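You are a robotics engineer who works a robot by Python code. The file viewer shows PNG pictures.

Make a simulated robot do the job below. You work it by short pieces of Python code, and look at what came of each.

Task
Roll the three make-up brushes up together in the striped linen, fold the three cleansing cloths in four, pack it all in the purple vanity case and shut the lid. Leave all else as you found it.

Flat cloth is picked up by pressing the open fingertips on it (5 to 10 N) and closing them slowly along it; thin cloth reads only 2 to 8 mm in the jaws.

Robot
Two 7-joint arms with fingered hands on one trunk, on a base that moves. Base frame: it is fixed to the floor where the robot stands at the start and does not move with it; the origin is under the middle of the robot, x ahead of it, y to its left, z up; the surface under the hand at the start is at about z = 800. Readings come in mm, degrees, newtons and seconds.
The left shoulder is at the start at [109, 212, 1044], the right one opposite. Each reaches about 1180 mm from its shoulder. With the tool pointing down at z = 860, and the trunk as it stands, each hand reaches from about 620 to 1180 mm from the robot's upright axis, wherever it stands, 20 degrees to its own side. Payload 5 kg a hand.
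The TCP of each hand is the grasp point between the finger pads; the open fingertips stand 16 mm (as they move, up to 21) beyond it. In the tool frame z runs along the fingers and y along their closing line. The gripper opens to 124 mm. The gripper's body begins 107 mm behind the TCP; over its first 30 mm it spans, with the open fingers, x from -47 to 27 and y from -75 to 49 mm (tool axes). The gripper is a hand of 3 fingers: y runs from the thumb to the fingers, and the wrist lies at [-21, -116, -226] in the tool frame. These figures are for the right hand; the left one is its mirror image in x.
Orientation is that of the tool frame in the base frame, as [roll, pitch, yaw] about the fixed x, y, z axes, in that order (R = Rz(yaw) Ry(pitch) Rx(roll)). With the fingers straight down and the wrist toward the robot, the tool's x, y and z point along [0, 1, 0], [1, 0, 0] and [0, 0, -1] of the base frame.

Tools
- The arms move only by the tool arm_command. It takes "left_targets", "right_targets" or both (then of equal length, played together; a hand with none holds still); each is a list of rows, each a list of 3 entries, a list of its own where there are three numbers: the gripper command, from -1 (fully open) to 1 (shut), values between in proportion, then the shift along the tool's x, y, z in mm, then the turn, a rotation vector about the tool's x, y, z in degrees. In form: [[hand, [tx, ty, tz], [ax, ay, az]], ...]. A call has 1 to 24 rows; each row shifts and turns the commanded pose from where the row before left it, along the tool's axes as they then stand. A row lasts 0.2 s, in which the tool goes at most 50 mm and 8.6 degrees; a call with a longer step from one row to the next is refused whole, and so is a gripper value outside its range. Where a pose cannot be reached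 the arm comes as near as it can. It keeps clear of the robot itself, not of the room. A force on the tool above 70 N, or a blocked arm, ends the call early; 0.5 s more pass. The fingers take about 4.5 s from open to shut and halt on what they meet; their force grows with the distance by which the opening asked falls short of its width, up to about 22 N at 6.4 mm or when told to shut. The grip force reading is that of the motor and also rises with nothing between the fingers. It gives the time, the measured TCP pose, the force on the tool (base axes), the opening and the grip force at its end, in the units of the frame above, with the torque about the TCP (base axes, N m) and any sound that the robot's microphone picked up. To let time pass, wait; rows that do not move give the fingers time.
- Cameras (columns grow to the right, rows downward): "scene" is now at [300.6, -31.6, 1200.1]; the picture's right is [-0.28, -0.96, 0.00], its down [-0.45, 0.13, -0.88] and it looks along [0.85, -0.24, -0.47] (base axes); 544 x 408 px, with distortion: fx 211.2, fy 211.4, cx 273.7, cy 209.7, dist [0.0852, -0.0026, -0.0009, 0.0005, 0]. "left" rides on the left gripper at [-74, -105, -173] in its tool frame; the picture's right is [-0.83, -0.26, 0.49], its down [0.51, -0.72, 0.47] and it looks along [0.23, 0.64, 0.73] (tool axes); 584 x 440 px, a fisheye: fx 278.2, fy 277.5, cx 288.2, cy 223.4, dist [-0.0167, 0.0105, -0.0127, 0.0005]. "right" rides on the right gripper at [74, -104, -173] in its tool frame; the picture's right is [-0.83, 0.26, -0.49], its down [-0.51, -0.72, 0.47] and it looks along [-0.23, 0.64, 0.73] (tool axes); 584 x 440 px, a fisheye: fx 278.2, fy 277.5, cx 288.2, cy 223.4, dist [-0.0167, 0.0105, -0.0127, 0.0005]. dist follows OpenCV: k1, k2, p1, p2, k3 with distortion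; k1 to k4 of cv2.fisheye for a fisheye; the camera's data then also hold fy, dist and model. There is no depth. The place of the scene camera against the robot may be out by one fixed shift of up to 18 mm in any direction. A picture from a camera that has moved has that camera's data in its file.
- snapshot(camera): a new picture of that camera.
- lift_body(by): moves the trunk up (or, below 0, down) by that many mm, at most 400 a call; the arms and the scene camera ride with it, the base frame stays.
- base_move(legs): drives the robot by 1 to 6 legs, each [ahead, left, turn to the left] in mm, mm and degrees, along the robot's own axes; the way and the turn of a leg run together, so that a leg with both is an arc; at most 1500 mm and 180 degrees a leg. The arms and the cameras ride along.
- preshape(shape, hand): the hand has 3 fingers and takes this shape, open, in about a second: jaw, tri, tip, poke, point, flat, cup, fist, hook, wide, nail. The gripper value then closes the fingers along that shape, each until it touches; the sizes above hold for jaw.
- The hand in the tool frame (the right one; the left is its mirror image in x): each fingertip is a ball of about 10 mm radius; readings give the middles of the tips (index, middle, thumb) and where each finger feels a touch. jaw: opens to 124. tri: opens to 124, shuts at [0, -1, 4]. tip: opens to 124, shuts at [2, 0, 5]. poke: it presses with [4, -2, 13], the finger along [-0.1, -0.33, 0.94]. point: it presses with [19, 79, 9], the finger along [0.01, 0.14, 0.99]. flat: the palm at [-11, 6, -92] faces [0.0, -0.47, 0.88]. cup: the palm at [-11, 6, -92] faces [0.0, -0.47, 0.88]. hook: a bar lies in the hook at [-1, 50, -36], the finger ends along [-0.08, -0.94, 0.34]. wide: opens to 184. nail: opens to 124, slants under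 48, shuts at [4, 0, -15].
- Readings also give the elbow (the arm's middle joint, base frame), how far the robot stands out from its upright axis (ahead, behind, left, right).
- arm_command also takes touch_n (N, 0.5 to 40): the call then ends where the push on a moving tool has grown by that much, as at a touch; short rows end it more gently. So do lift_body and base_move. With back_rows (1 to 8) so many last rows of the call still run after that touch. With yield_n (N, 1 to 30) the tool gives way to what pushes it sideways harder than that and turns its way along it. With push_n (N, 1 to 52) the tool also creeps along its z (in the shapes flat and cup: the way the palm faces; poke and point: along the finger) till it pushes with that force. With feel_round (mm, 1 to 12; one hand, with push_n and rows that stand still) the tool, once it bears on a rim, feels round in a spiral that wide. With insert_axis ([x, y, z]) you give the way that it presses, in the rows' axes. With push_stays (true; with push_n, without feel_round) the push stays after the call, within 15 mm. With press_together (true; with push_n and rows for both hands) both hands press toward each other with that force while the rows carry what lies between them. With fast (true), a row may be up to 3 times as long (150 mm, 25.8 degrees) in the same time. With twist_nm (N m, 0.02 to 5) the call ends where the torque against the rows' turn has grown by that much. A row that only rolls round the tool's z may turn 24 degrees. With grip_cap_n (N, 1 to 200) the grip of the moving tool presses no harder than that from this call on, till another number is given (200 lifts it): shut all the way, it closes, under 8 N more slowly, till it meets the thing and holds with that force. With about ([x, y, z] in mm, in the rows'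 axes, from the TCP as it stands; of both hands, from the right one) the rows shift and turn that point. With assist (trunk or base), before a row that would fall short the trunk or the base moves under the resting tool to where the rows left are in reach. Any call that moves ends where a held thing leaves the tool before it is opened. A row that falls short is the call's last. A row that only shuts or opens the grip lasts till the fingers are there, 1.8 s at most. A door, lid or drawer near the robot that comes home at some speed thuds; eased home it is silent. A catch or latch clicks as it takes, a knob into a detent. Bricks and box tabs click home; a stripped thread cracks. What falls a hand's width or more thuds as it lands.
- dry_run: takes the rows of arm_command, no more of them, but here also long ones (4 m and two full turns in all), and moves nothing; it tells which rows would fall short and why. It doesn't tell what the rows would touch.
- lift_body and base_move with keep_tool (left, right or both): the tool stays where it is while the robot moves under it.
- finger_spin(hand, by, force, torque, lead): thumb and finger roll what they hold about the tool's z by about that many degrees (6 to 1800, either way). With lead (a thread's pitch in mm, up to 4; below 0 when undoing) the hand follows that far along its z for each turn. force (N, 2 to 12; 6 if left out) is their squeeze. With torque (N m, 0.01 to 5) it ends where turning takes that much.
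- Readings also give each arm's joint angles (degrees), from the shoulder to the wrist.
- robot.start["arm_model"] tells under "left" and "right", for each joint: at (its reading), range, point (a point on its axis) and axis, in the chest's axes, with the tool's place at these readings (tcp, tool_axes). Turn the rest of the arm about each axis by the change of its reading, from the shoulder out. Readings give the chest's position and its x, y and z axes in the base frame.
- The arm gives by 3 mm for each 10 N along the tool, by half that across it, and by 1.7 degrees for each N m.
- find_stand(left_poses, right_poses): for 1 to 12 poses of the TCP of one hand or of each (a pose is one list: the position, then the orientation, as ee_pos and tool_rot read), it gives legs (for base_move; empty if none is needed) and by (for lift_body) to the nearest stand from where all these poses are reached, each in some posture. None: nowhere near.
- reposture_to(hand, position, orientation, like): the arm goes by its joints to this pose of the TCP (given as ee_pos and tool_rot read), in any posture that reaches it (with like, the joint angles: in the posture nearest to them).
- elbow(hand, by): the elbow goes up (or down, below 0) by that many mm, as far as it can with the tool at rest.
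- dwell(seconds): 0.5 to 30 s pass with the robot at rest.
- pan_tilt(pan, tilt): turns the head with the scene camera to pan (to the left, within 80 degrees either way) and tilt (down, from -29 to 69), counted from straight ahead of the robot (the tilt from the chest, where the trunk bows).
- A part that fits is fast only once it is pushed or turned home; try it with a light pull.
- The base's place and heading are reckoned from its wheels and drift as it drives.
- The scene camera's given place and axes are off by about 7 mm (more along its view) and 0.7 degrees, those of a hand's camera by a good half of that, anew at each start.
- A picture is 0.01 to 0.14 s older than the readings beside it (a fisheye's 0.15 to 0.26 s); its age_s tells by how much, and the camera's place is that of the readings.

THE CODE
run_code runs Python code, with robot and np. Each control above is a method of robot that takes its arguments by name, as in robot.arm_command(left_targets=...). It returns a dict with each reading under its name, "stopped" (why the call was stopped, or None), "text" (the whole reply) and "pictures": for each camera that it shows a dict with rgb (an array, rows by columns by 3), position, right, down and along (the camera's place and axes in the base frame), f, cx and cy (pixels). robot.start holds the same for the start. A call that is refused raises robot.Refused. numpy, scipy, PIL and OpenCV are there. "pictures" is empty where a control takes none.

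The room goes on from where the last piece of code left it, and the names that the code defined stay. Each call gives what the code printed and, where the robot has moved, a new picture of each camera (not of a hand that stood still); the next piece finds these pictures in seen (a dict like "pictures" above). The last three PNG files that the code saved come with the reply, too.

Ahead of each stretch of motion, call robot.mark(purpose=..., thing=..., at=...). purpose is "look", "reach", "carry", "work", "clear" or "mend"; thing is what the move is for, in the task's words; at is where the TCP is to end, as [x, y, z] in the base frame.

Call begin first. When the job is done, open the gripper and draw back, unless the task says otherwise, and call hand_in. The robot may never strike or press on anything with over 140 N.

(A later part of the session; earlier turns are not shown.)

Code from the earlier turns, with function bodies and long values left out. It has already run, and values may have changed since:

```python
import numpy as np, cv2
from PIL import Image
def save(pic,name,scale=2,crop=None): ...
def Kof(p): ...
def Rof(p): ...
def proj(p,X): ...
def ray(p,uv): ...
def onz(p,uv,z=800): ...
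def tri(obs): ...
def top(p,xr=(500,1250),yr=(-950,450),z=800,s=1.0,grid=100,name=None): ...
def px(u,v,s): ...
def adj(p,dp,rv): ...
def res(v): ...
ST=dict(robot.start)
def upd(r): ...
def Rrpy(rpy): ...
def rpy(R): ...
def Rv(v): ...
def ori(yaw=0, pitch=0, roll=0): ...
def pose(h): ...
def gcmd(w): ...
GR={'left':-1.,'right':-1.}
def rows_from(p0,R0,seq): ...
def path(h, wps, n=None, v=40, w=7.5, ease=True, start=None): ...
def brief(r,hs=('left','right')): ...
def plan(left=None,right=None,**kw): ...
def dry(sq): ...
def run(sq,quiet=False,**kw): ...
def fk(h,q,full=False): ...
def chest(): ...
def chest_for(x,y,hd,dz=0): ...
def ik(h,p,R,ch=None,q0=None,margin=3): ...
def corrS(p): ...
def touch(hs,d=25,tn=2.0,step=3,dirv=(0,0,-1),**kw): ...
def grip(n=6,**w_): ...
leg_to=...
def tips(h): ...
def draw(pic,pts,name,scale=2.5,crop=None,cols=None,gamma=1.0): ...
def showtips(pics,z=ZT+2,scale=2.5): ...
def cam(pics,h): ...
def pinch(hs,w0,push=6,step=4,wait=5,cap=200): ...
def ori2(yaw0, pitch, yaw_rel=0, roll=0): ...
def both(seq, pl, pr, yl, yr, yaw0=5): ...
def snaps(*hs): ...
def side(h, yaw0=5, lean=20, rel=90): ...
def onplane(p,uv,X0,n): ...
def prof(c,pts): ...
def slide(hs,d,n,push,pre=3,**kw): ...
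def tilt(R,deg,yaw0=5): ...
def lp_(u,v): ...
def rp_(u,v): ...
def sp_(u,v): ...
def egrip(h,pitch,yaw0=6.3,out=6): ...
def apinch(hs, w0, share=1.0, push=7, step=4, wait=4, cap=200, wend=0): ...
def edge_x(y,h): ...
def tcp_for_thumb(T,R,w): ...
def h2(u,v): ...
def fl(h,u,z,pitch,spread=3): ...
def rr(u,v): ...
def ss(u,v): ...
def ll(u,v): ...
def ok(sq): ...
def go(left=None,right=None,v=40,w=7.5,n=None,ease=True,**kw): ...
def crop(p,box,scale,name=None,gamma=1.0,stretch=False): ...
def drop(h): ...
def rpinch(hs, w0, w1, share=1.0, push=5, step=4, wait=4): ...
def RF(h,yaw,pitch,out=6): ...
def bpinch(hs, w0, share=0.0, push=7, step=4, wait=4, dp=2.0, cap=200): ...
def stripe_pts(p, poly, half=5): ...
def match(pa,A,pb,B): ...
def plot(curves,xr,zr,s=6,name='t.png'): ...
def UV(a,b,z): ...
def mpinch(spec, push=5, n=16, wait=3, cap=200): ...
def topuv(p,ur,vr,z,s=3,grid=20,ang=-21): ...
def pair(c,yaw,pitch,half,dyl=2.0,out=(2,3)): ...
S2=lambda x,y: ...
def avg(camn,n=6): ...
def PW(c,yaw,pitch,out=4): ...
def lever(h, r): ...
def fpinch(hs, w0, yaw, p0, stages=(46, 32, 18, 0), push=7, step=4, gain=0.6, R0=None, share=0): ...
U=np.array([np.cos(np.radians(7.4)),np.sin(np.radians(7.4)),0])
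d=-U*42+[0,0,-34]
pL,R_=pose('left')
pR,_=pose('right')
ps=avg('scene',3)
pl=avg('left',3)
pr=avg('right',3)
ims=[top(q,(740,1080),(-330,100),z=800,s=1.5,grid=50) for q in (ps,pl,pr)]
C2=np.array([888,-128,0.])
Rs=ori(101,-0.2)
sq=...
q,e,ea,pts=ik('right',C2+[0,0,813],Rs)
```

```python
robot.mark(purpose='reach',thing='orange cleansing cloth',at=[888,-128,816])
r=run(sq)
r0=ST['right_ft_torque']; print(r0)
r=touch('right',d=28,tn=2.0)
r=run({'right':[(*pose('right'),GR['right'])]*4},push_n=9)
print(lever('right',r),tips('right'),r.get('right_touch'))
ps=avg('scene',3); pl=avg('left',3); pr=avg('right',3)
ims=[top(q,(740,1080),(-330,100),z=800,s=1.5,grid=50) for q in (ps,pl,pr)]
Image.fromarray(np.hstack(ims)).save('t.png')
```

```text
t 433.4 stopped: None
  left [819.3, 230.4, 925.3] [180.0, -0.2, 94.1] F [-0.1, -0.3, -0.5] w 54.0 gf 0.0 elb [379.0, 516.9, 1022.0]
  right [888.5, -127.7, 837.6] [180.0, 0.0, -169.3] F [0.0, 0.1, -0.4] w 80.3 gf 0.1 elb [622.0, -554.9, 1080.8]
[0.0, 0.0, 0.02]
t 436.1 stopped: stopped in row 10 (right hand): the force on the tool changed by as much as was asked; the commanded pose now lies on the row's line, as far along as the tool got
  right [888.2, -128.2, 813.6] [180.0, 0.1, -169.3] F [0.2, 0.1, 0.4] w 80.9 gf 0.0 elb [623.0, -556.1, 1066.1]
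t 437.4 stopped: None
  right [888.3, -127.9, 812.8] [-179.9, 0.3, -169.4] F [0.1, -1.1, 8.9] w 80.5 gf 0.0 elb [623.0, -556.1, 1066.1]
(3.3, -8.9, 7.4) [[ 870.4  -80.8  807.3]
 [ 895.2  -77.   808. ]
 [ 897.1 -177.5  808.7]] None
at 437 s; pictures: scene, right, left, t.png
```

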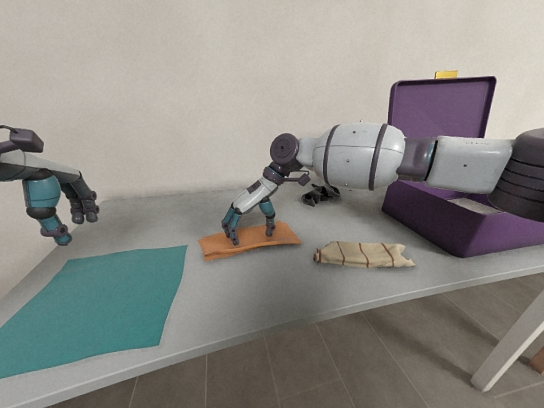

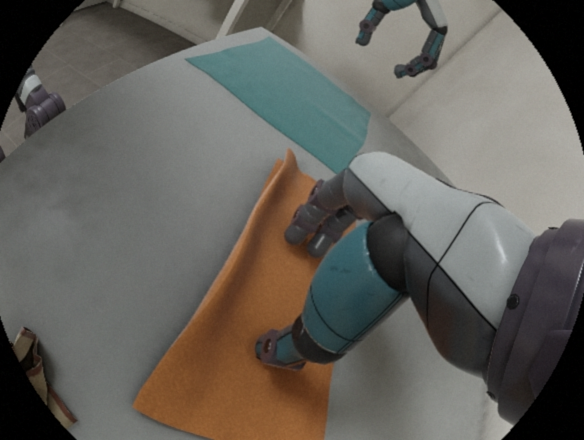

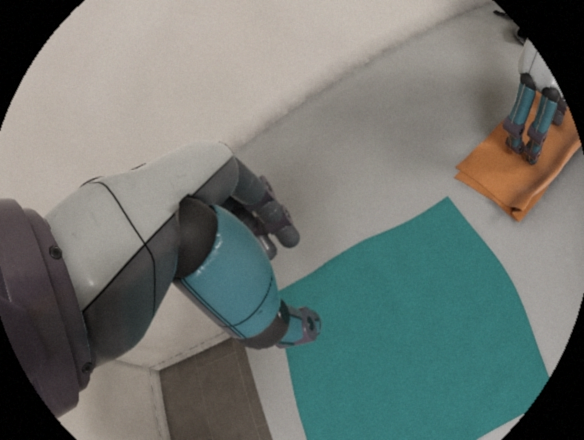

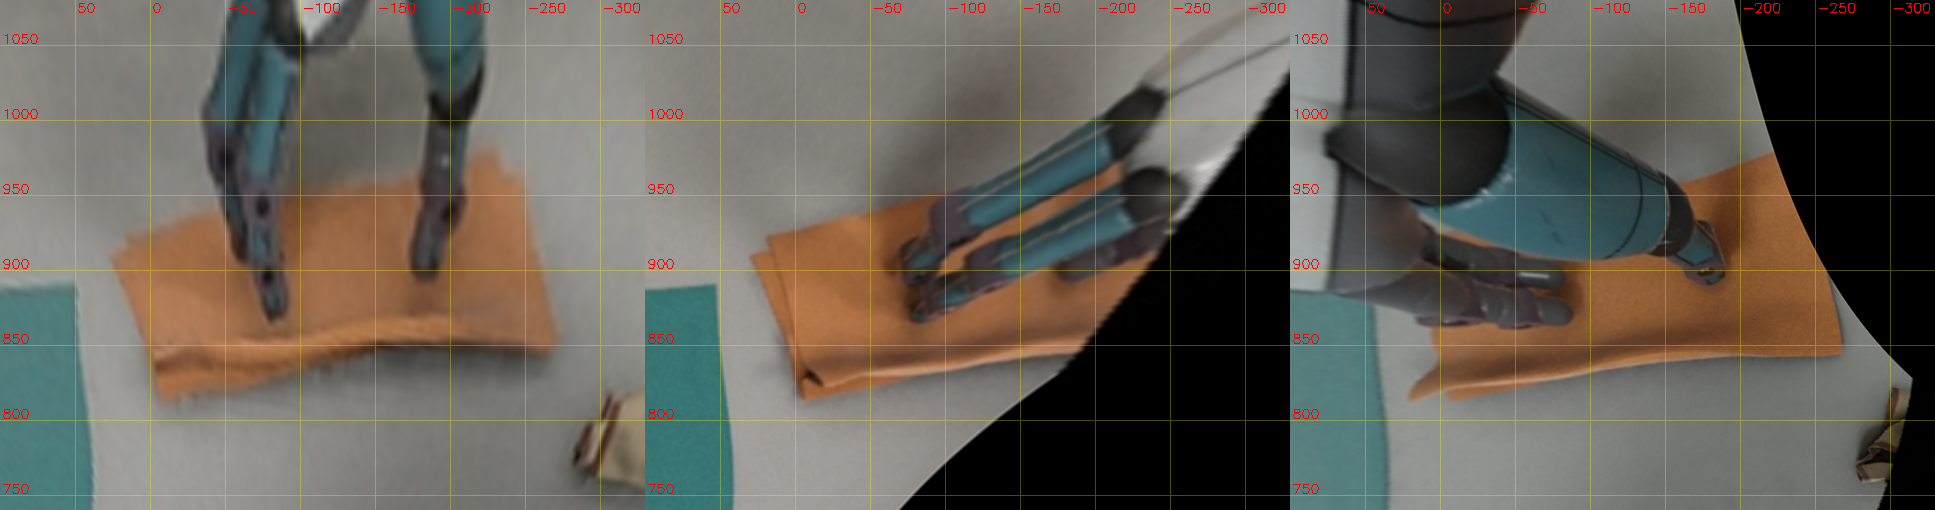

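```python
FFW=[6,9,16,23,30,60,90]; FFP=[2.4,2.2,1.2,0.8,0.55,0.0,-0.1]
def fp2(hs,yaw,trim,stages,push=10,step=3.5,gain=0.35):
    for w1 in stages:
        sq={}; n=max(int(np.ceil((62*(1-GR[h])-w1)/step)) for h in hs)
        for h in hs:
            p_,R_=pose(h); w=62*(1-GR[h]); wa=ST[h+'_gripper_width']
            ws=list(np.linspace(w,w1,n+1)[1:])+([0] if w1==0 else [])
            we=np.linspace(wa,max(w1-7,8),len(ws)+1)[1:]
            sq[h]=[(p_,ori(yaw,trim[h]+np.interp(e,FFW,FFP)),gcmd(x)) for x,e in zip(ws,we)]
        r=run(sq,quiet=True,push_n=push,grip_cap_n=200)
        out=[]
        for h in hs:
            y,x,F=lever(h,r); t=np.array(r[h+'_fingertips']); half=(t[:2,1].mean()-t[2,1]+5)/2; mid=(t[:2,1].mean()+t[2,1]-5)/2
            u=float(np.clip((y-mid)/half,-1,1)); out.append((h,round(trim[h],2),'u',round(u,2),'F',F,'w',r[h+'_gripper_width'],'z',r[h+'_ee_pos'][2]))
            trim[h]=float(trim[h]+gain*u*(45/max(half,25)))
        print(w1,out,r['stopped'])
        if r['stopped']: break
    for h in hs: print(r[h+'_fingertips'],r.get(h+'_touch'),r[h+'_grip_force'])
    return r
robot.mark(purpose='work',thing='orange cleansing cloth',at=[888,-128,812])
TR={'right':-0.1}
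r=fp2(['right'],101,TR,[68,50])
ps=avg('scene',3); pl=avg('left',3); pr=avg('right',3)
ims=[top(q,(740,1080),(-330,100),z=800,s=1.5,grid=50) for q in (ps,pl,pr)]
Image.fromarray(np.hstack(ims)).save('t.png'); crop(ps,(185,190,315,275),7,'a.png')
```

```text
68 [('right', -0.1, 'u', -0.25, 'F', 8.7, 'w', 72.2, 'z', 812.8)] None
50 [('right', -0.18, 'u', -0.17, 'F', 10.2, 'w', 51.4, 'z', 812.9)] None
[[8.0, 34.4, 5.6], [-15.6, 33.8, 5.3], [-0.6, -37.1, 3.1]] None 0.0
at 442 s; pictures: scene, right, t.png, a.png
```

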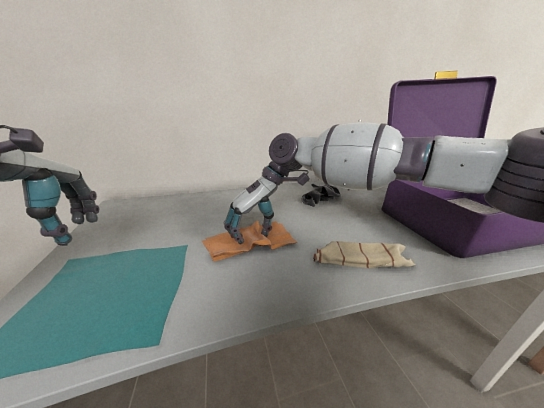

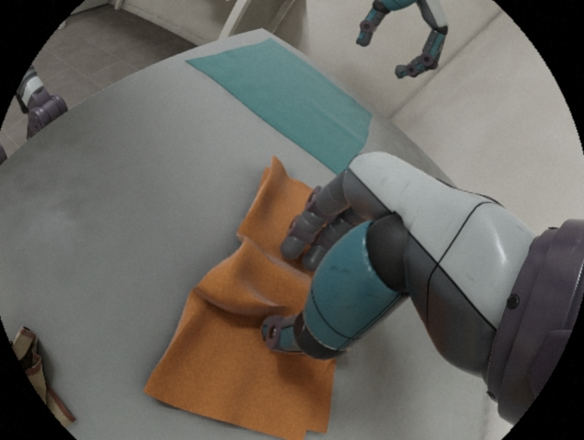

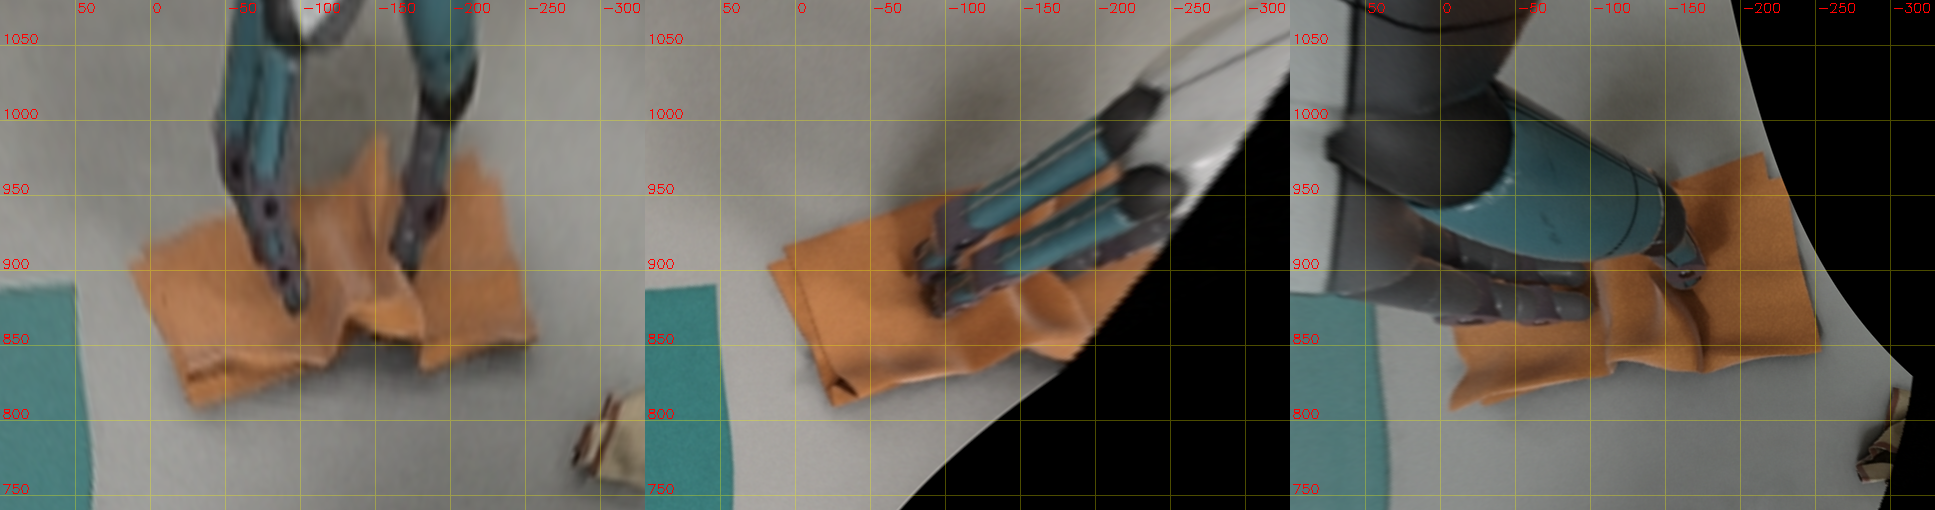

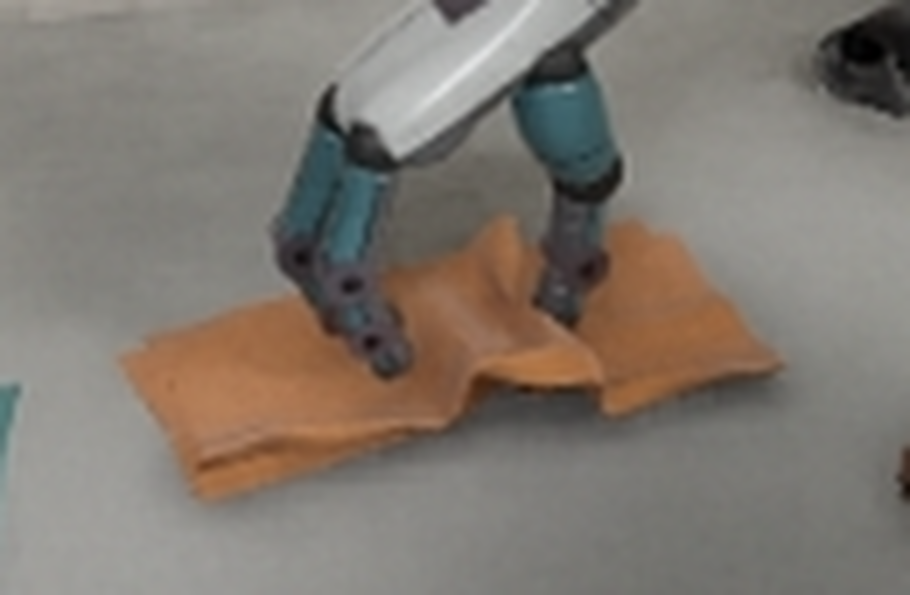

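```python
r=fp2(['right'],101,TR,[32,0])
ps=avg('scene',3); pl=avg('left',3); pr=avg('right',3)
ims=[top(q,(740,1080),(-330,100),z=800,s=1.5,grid=50) for q in (ps,pl,pr)]
Image.fromarray(np.hstack(ims)).save('t.png'); crop(ps,(185,190,315,275),7,'a.png')
```

```text
32 [('right', -0.25, 'u', -0.96, 'F', 15.1, 'w', 30.9, 'z', 812.7)] None
0 [('right', -0.81, 'u', 0.45, 'F', 9.6, 'w', 9.4, 'z', 811.6)] None
[[8.1, 12.7, 3.7], [-14.6, 11.5, 4.1], [1.1, -6.8, 0.4]] [[13.0, 13.5, 15.3], None, None] 21.9
at 447 s; pictures: scene, right, t.png, a.png
```

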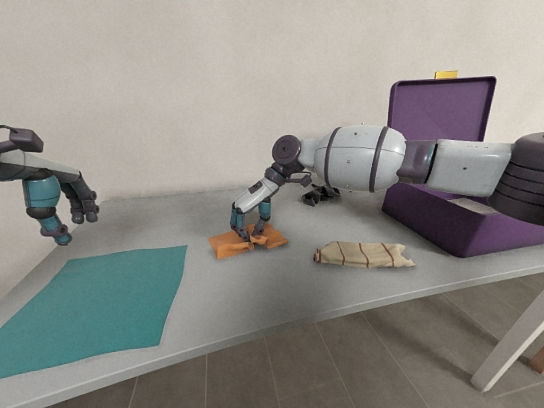

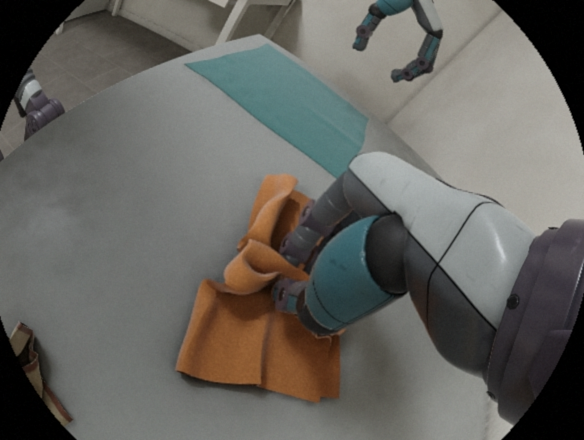

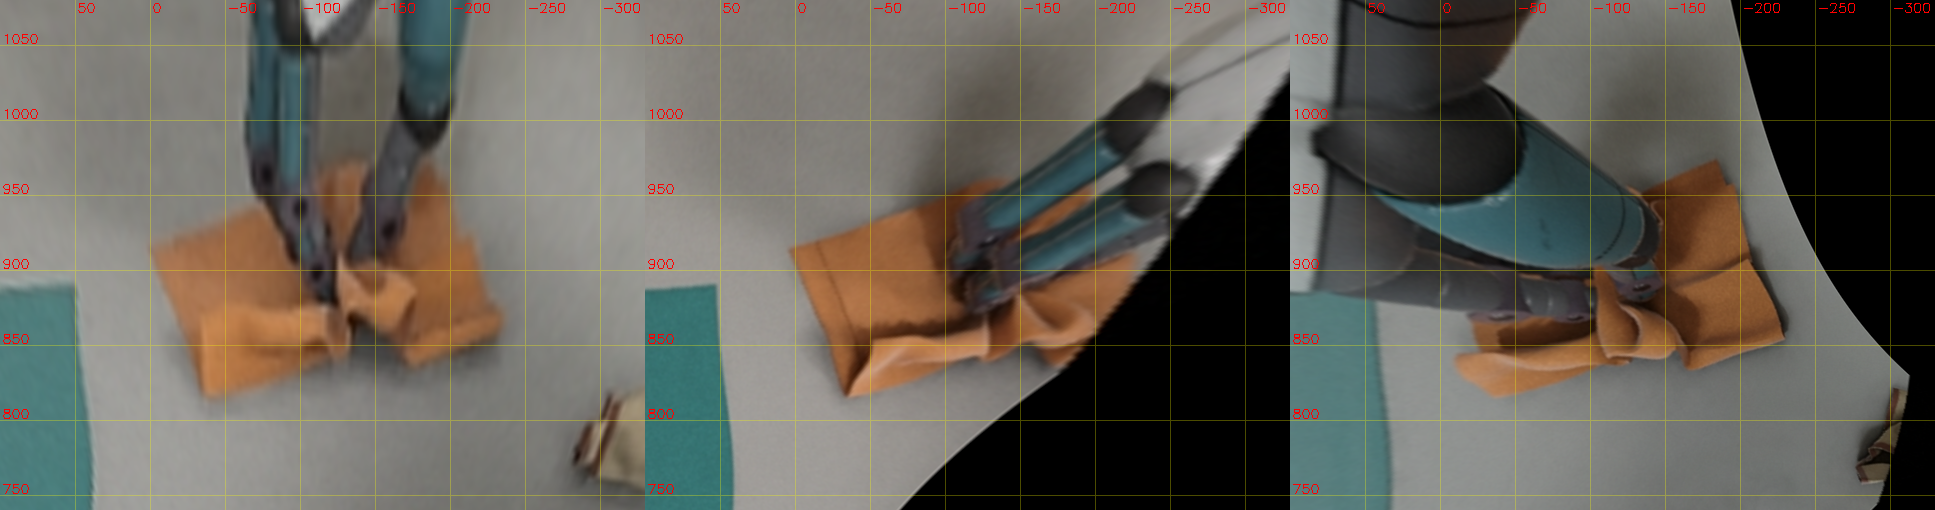

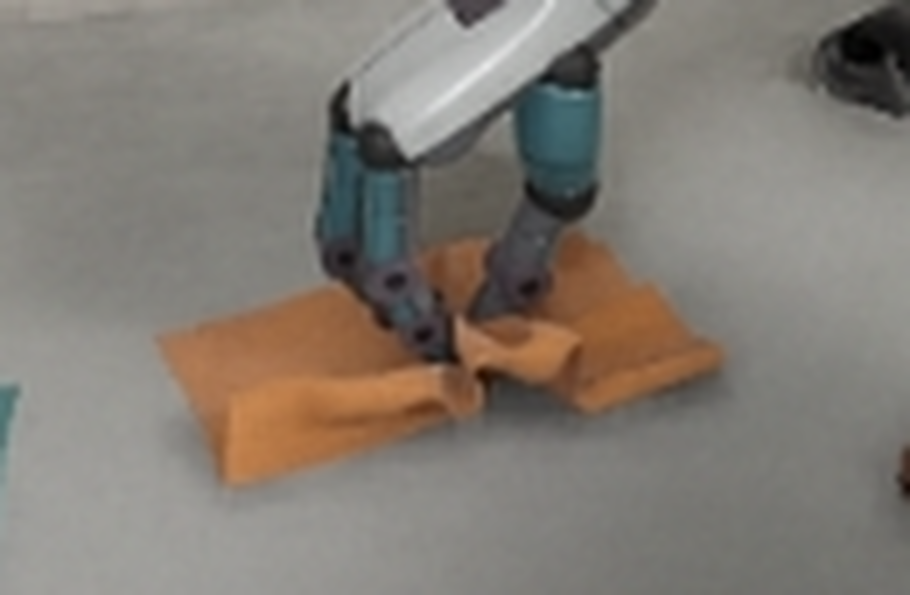

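```python
pR,R_=pose('right')
robot.mark(purpose='work',thing='orange cleansing cloth',at=(pR+[0,0,135]).round().tolist())
r=go(right=[(pR+[0,0,20],ori(101,0)),(pR+[0,0,135],ori(101,0))],v=18)
ps=avg('scene',5); pl=avg('left',3); pr=avg('right',3)
crop(ps,(185,150,315,265),7,'a.png'); crop(pl,(440,10,584,220),4,'b.png',gamma=0.8)
```

```text
t 449.1 stopped: None
  right [888.6, -128.4, 940.1] [179.7, 0.0, -169.3] F [0.0, 0.0, -0.6] w 6.6 gf 21.9 elb [618.8, -551.0, 1123.1]
at 450 s; pictures: scene, right, a.png, b.png
```

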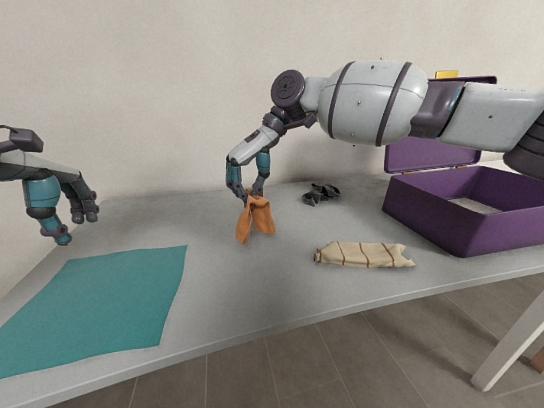

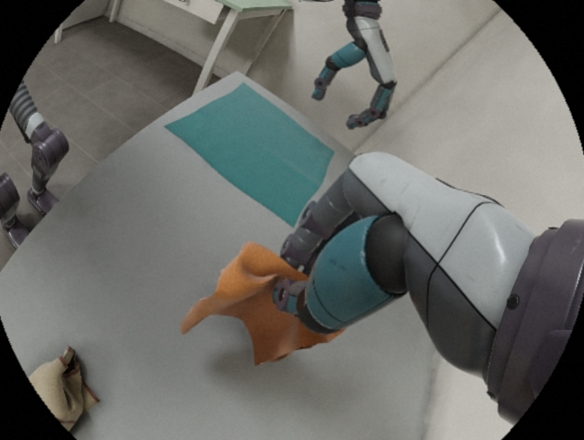

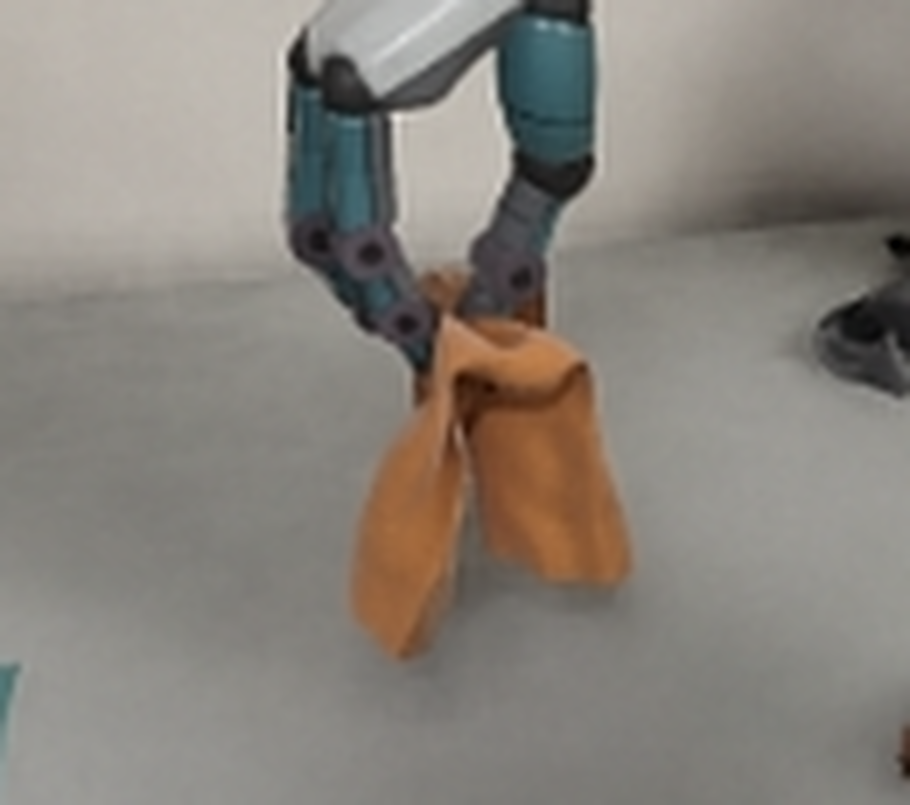

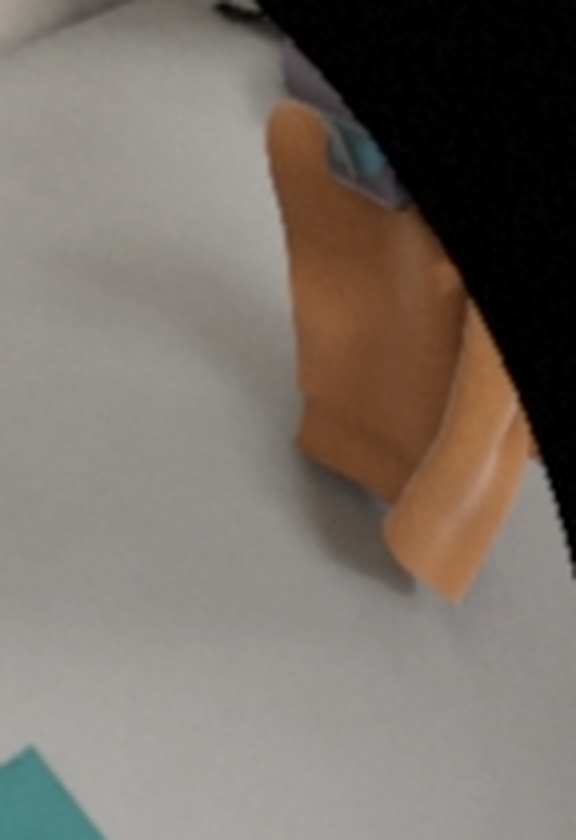

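```python
ps=avg('scene',5)
im=top(ps,(520,950),(-420,380),z=796.5,s=1.5,grid=50,name='t.png')
for b in [(-130,65,6),(-140,40,6),(-130,0,6)]:
    ch=chest_for(*b); print(b)
    for h,p_,R_ in [('right',(820,-158,955),ori(7,0)),('right',(612,-185,822),ori(7,34)),('right',(570,-190,850),ori(7,26)),('right',(755,70,813),ori(3,0)),('left',(745,277,813),ori(3,0)),('right',(900,80,930),ori(3,0)),('right',(700,70,822),ori(3,34)),('left',(690,277,822),ori(3,34))]:
        q0=[-35,140,62,81,71,-47,58] if h=='right' else None
        q,e,ea,pts=ik(h,p_,R_,ch,q0); print('  ',h,p_,q.round(),round(e,1),round(ea,1),pts[3].round())
```

```text
(-130, 65, 6)
   right (820, -158, 955) [-26. 131.  67.  85.  85. -58.  38.] 0.0 0.0 [ 340. -440. 1180.]
   right (612, -185, 822) [-42.  99.  64. 135.   4. -51.  91.] 0.0 0.0 [ 150. -589. 1046.]
   right (570, -190, 850) [-34.  95.  65. 139.  24. -54.  77.] 0.0 0.0 [ 120. -597. 1052.]
   right (755, 70, 813) [-45. 144.  80.  96.  60. -69.  71.] 0.0 0.0 [ 427. -343. 1086.]
   left (745, 277, 813) [117.  38. -74.  95.  53. -76.  53.] 0.0 0.0 [313. 597. 974.]
   right (900, 80, 930) [-46. 144.  90.  81.  63. -56.  57.] 35.4 14.7 [ 427. -342. 1086.]
   right (700, 70, 822) [-46. 139.  69. 120.  12. -77. 103.] 0.0 0.0 [ 407. -381. 1073.]
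   left (690, 277, 822) [101.  49. -71. 120.   8. -68.  74.] 0.0 0.0 [225. 655. 901.]
(-140, 40, 6)
   right (820, -158, 955) [-26. 134.  67.  84.  85. -58.  39.] 0.0 0.0 [ 344. -447. 1184.]
   right (612, -185, 822) [-44. 103.  66. 134.   4. -54.  92.] 0.0 0.0 [ 171. -602. 1048.]
   right (570, -190, 850) [-35.  99.  65. 139.  23. -57.  81.] 0.0 0.0 [ 144. -612. 1061.]
   right (755, 70, 813) [-53. 144.  90.  96.  55. -70.  69.] 7.7 3.5 [ 419. -367. 1038.]
   left (745, 277, 813) [117.  40. -74.  93.  54. -74.  50.] 0.0 0.0 [297. 579. 975.]
   right (900, 80, 930) [-47. 144.  90.  82.  61. -52.  59.] 46.9 18.4 [ 418. -367. 1081.]
   right (700, 70, 822) [-45. 142.  70. 118.  13. -78. 104.] 0.0 0.0 [ 411. -381. 1076.]
   left (690, 277, 822) [101.  51. -70. 118.   9. -65.  73.] 0.0 0.0 [203. 640. 903.]
(-130, 0, 6)
   right (820, -158, 955) [-26. 136.  67.  86.  84. -58.  44.] 0.0 0.0 [ 363. -471. 1192.]
   right (612, -185, 822) [-45. 107.  67. 136.   4. -61.  95.] 0.0 0.0 [ 217. -625. 1050.]
   right (570, -190, 850) [-36. 104.  66. 141.  22. -63.  86.] 0.0 0.0 [ 193. -636. 1070.]
   right (755, 70, 813) [-53. 144.  90.  99.  53. -67.  73.] 19.0 8.4 [ 429. -407. 1033.]
   left (745, 277, 813) [116.  44. -73.  94.  55. -73.  48.] 0.0 0.0 [283. 563. 976.]
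   right (900, 80, 930) [-47. 144.  90.  85.  58. -50.  63.] 58.4 21.9 [ 428. -407. 1077.]
   right (700, 70, 822) [-63. 144.  90. 117.   8. -83.  90.] 2.0 0.9 [ 422. -408.  965.]
   left (690, 277, 822) [ 99.  55. -68. 119.  10. -61.  72.] 0.0 0.0 [181. 623. 911.]
at 450 s; pictures: t.png
```

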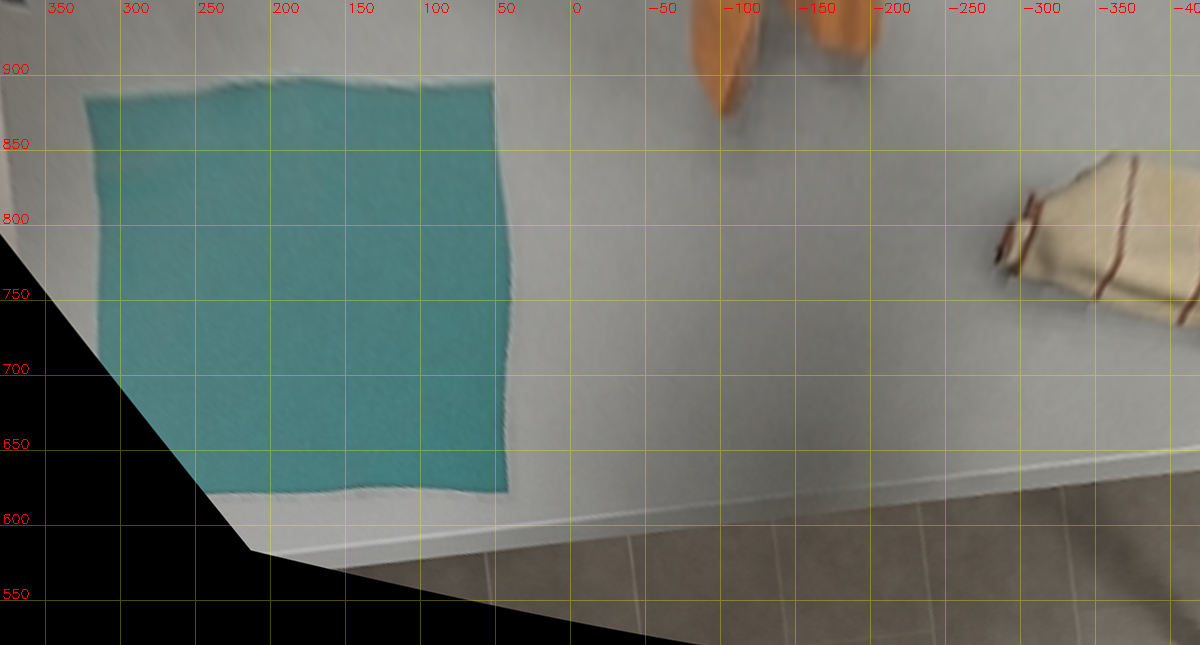

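```python
robot.mark(purpose='carry',thing='orange cleansing cloth',at=[815,-160,955])
r=go(right=[([870,-140,958],ori(70,0)),([815,-160,955],ori(6.5,0))],w=7)
r=upd(robot.base_move(legs=[leg_to(-120,130,3)],keep_tool='right')); brief(r); print(ST['robot x, y, heading'])
ps=avg('scene',4); save(ps,'s.png',2)
```

```text
t 453.6 stopped: None
  right [815.0, -160.1, 955.2] [-179.9, 0.3, 96.5] F [0.3, -0.5, -0.3] w 6.4 gf 21.8 elb [536.0, -598.1, 1252.0]
t 460.8 stopped: None
  left [657.5, 425.0, 925.7] [179.9, -0.2, 89.5] F [-0.3, -0.3, 0.2] w 54.0 gf 0.0 elb [241.1, 745.0, 1022.0]
  right [817.0, -161.2, 954.6] [-179.8, 0.3, 96.5] F [-0.1, -0.2, -0.1] w 6.4 gf 21.8 elb [316.0, -406.1, 1194.0]
[-119.4, 125.5, 3.1]
at 462 s; pictures: scene, right, left, s.png
```

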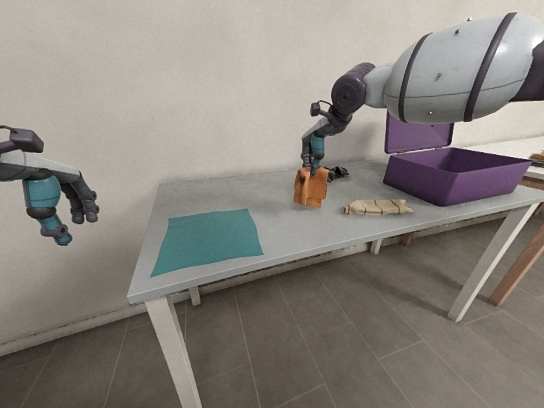

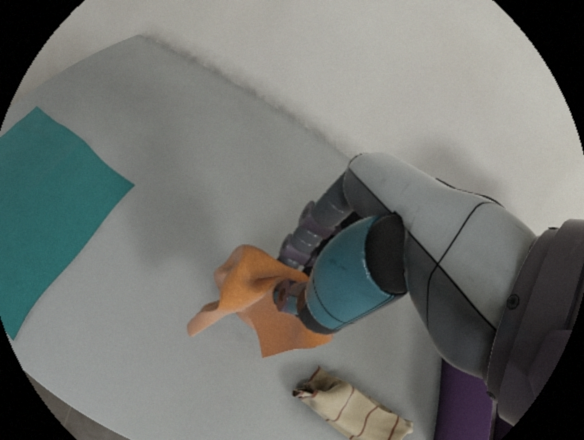

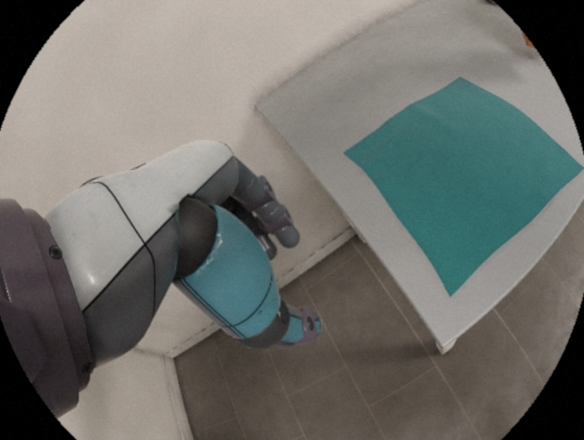

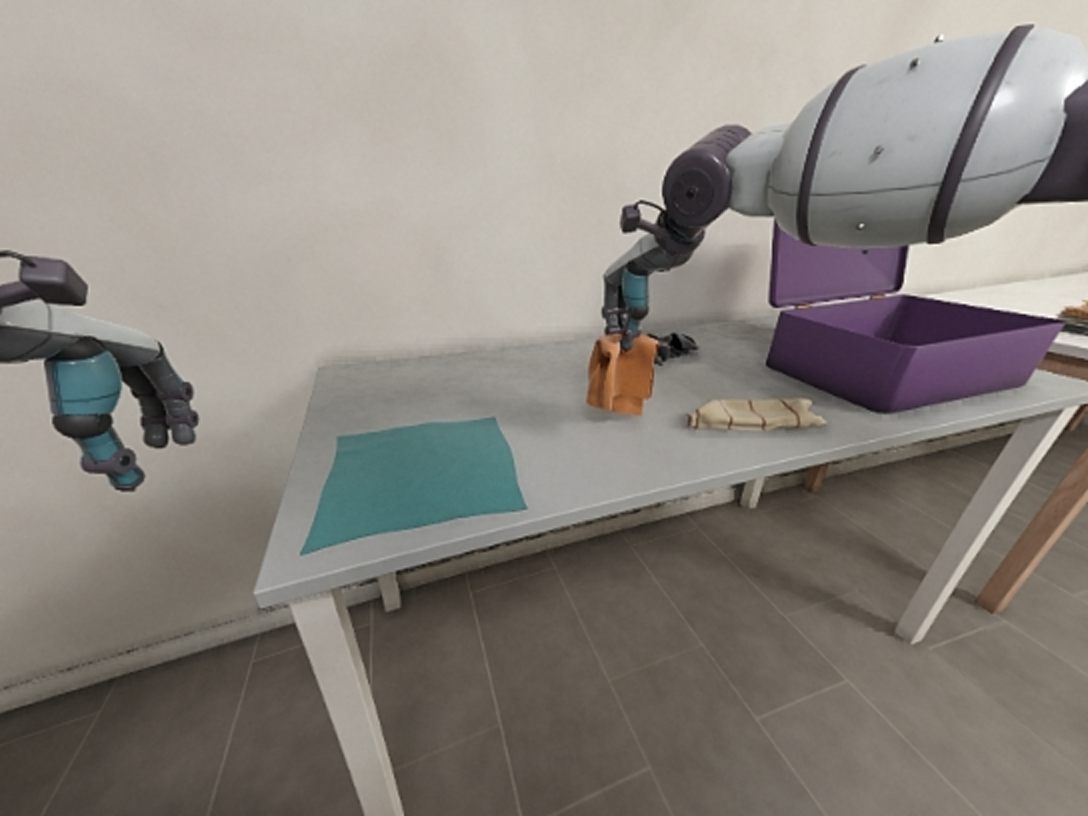

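```python
ps=avg('scene',8); pr=avg('right',5)
a=crop(ps,(280,155,345,220),10,gamma=0.9); b=crop(pr,(175,225,345,395),650/170,gamma=0.9)
Image.fromarray(np.hstack([a,b[:650,:650]])).save('a.png')
top(ps,(520,950),(-420,400),z=796.5,s=1.5,grid=50,name='t.png');
```

```text
at 462 s; pictures: a.png, t.png
```

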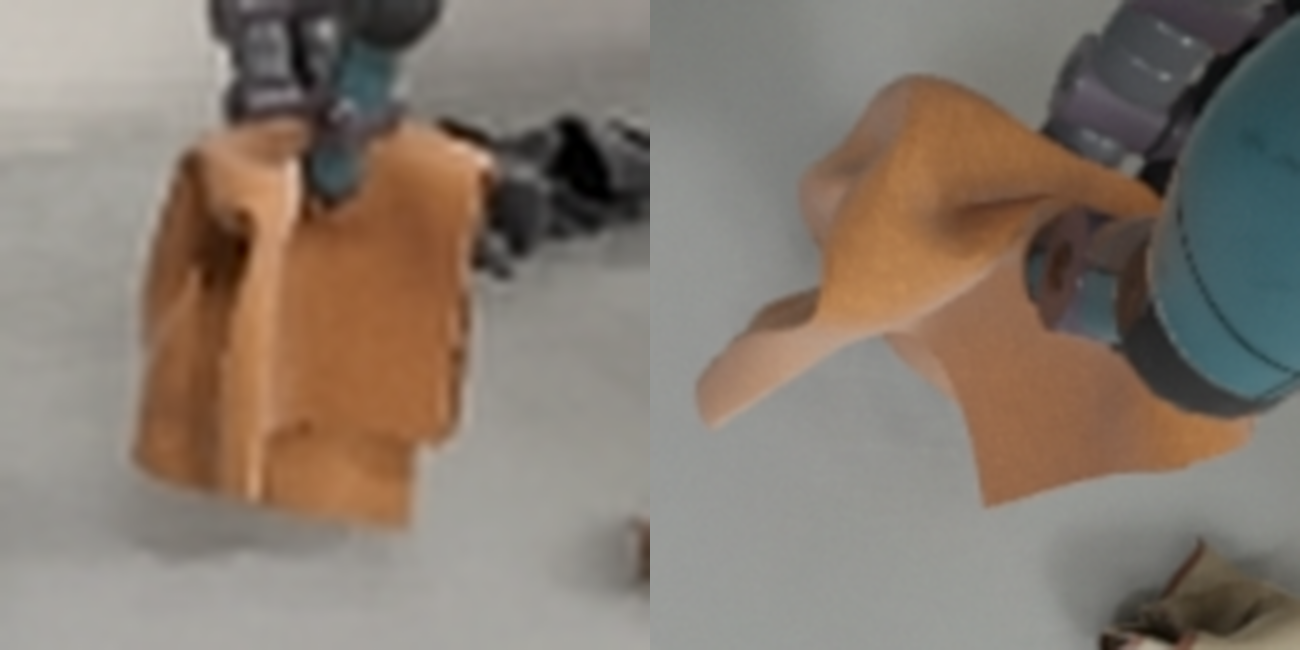

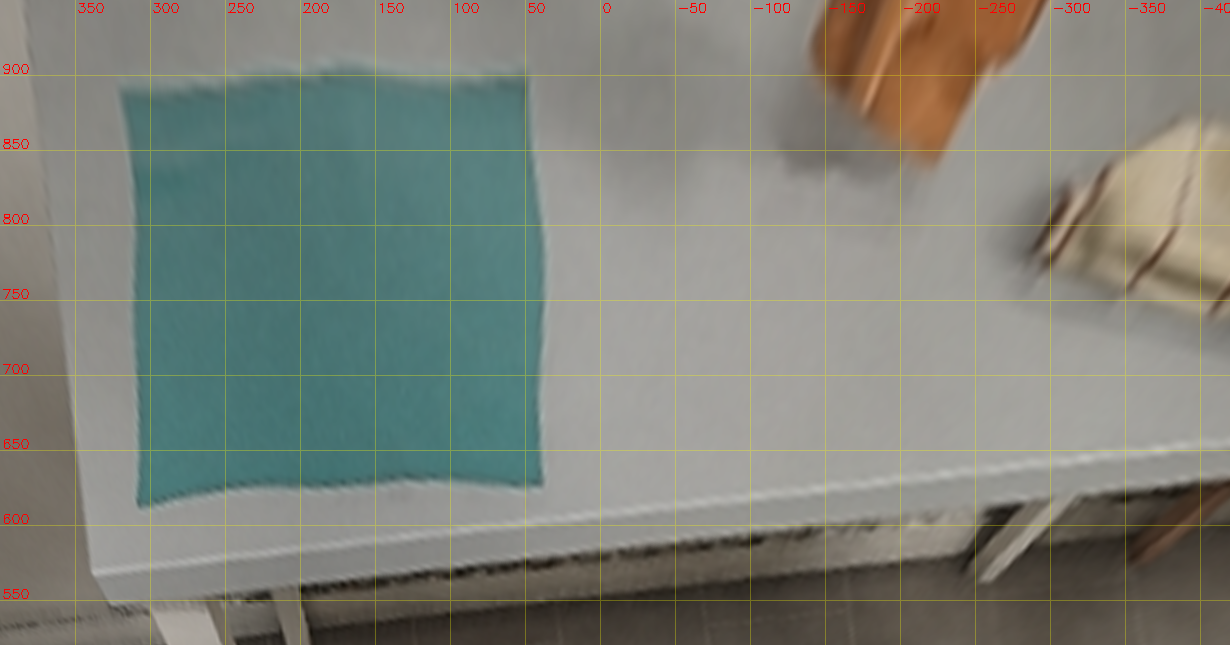

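```python
k=650/170
def R_(u,v): return (175+u/k,225+v/k)
def S_(u,v): return (280+u/10-0.5,155+v/10-0.5)
for nm,a_ in (('corner',R_(335,507)),('flange',R_(62,428)),('right',R_(603,440))):
    for b_ in ((408,530),(258,500),(445,445),(300,422),(135,462)):
        print(nm,b_,tri([(pr,a_),(ps,S_(*b_))]))
```

```text
corner (408, 530) (array([ 790.6, -205.9,  825.5]), [7.2, 7.2])
corner (258, 500) (array([ 786.8, -171.2,  850.8]), [31.1, 31.1])
corner (445, 445) (array([ 778.3, -200.1,  863.4]), [1.3, 1.3])
corner (300, 422) (array([ 778.1, -170.2,  881.1]), [21.2, 21.2])
corner (135, 462) (array([ 777.9, -140.2,  881.1]), [49.1, 49.1])
flange (408, 530) (array([ 749.6, -148.9,  855.3]), [24.9, 24.9])
flange (258, 500) (array([ 759.5, -126.9,  860.9]), [0.8, 0.8])
flange (445, 445) (array([ 740.5, -148.5,  890.6]), [28.9, 28.9])
flange (300, 422) (array([ 751. , -128.8,  892.9]), [6.7, 6.7])
flange (135, 462) (array([ 762.8, -106.4,  875.4]), [19.1, 19.1])
right (408, 530) (array([ 869.9, -274.2,  793.2]), [37.1, 37.1])
right (258, 500) (array([ 834.9, -211.6,  847.8]), [59.1, 59.1])
right (445, 445) (array([ 853.5, -264.9,  831.8]), [23.8, 23.8])
right (300, 422) (array([ 828.5, -212.1,  872.3]), [45.5, 45.5])
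right (135, 462) (array([ 802.7, -161.9,  896.8]), [73.6, 73.6])
at 462 s; pictures: none, as the robot has not moved
```

```python
robot.mark(purpose='work',thing='orange cleansing cloth',at=[690,-176,862])
r=go(right=[([800,-158,928],ori(6.5,12)),([750,-165,892],ori(6.5,28)),([690,-176,862],ori(6.5,36))],v=16,w=5)
ps=avg('scene',6); crop(ps,(270,160,380,250),9,'a.png',gamma=0.9)
```

```text
t 464.5 stopped: None
  right [689.6, -176.0, 862.1] [144.2, 0.2, 96.4] F [1.0, 0.2, -0.2] w 6.4 gf 22.0 elb [161.0, -529.1, 1068.1]
at 465 s; pictures: scene, right, a.png
```

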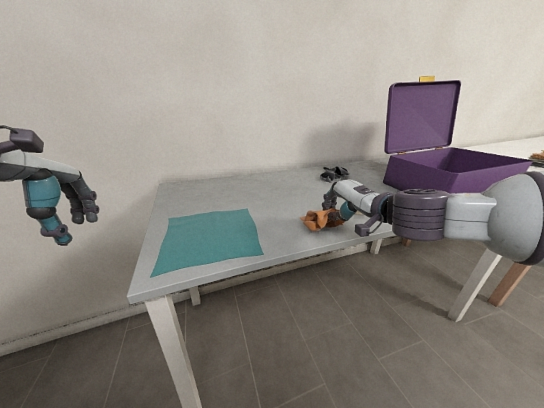

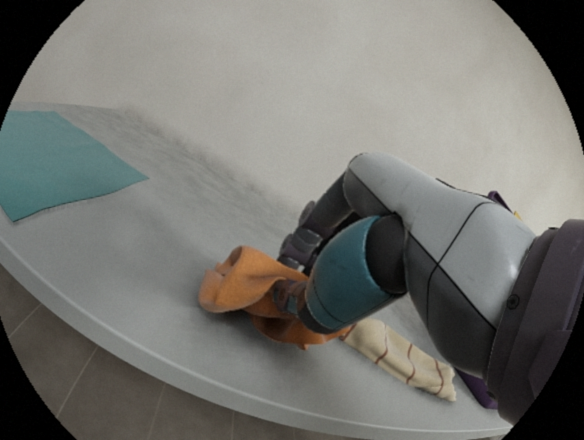

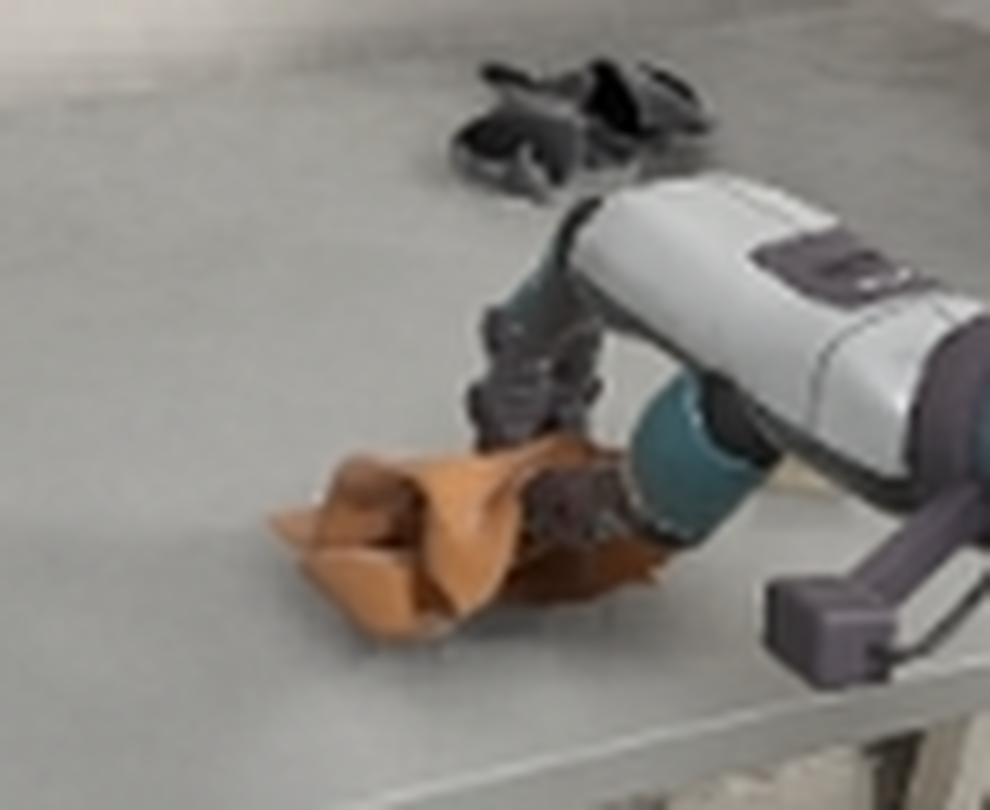

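```python
pr=avg('right',8); ps=avg('scene',12); pl=avg('left',6)
a=crop(pr,(180,225,380,375),5,'b.png',gamma=0.75)
crop(ps,(290,195,360,245),14,'a.png',gamma=0.8)
print(tri([(pr,(304,349)),(ps,(270+650/9,160+577/9))]))
print(tri([(pr,(208,313)),(ps,(270+462/9,160+615/9))]))
```

```text
(array([ 652.7, -202.4,  839.1]), [1.5, 1.5])
(array([ 636. , -130.2,  842.9]), [4.1, 4.1])
at 465 s; pictures: b.png, a.png
```

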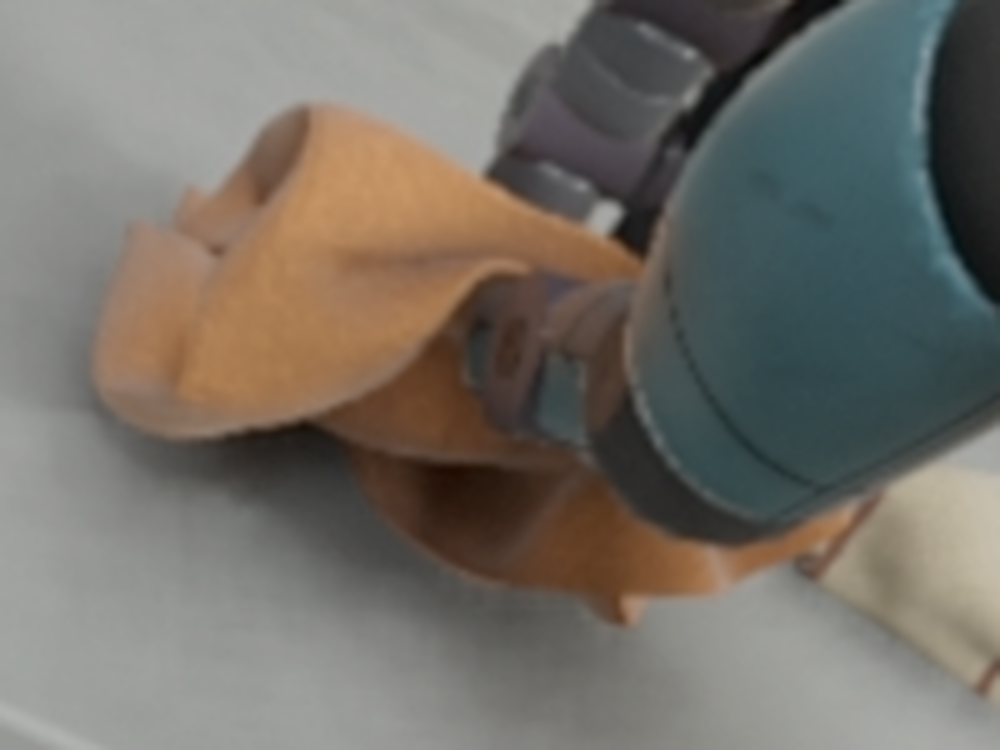

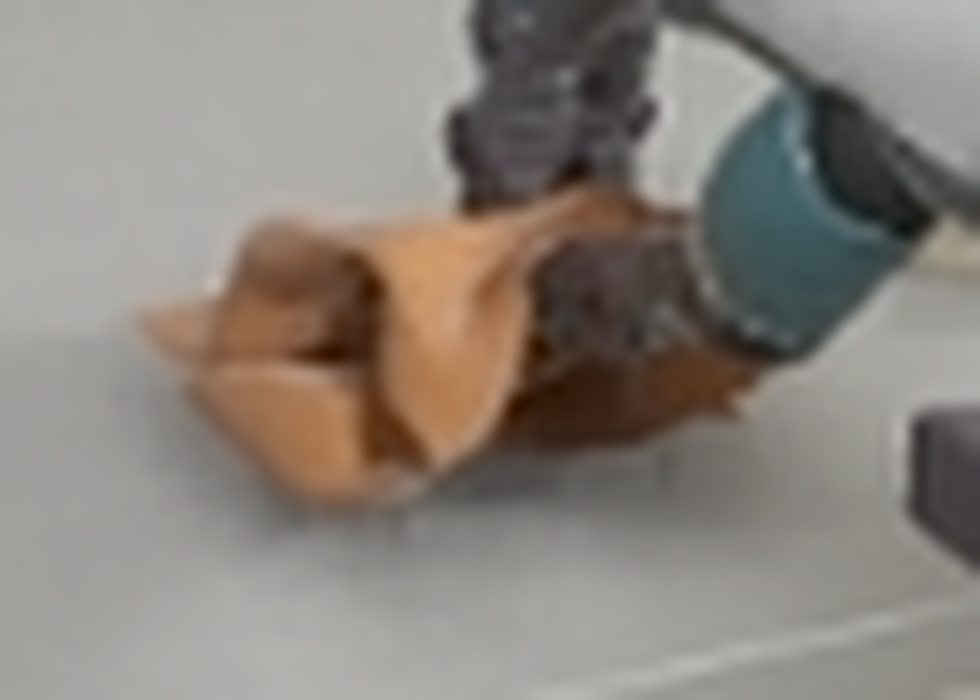

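```python
robot.mark(purpose='mend',thing='orange cleansing cloth',at=[596,-186,819])
r=go(right=[([640,-181,850],ori(6.5,26)),([600,-186,832],ori(6.5,8)),([594,-186,819],ori(6.5,0))],v=16,w=5)
ps=avg('scene',8); crop(ps,(280,185,390,285),9,'a.png',gamma=0.85)
```

```text
t 466.8 stopped: None
  right [594.7, -186.4, 819.1] [179.7, -0.2, 96.6] F [0.3, 0.0, -0.5] w 6.0 gf 21.7 elb [163.0, -526.1, 1095.1]
at 467 s; pictures: scene, right, a.png
```

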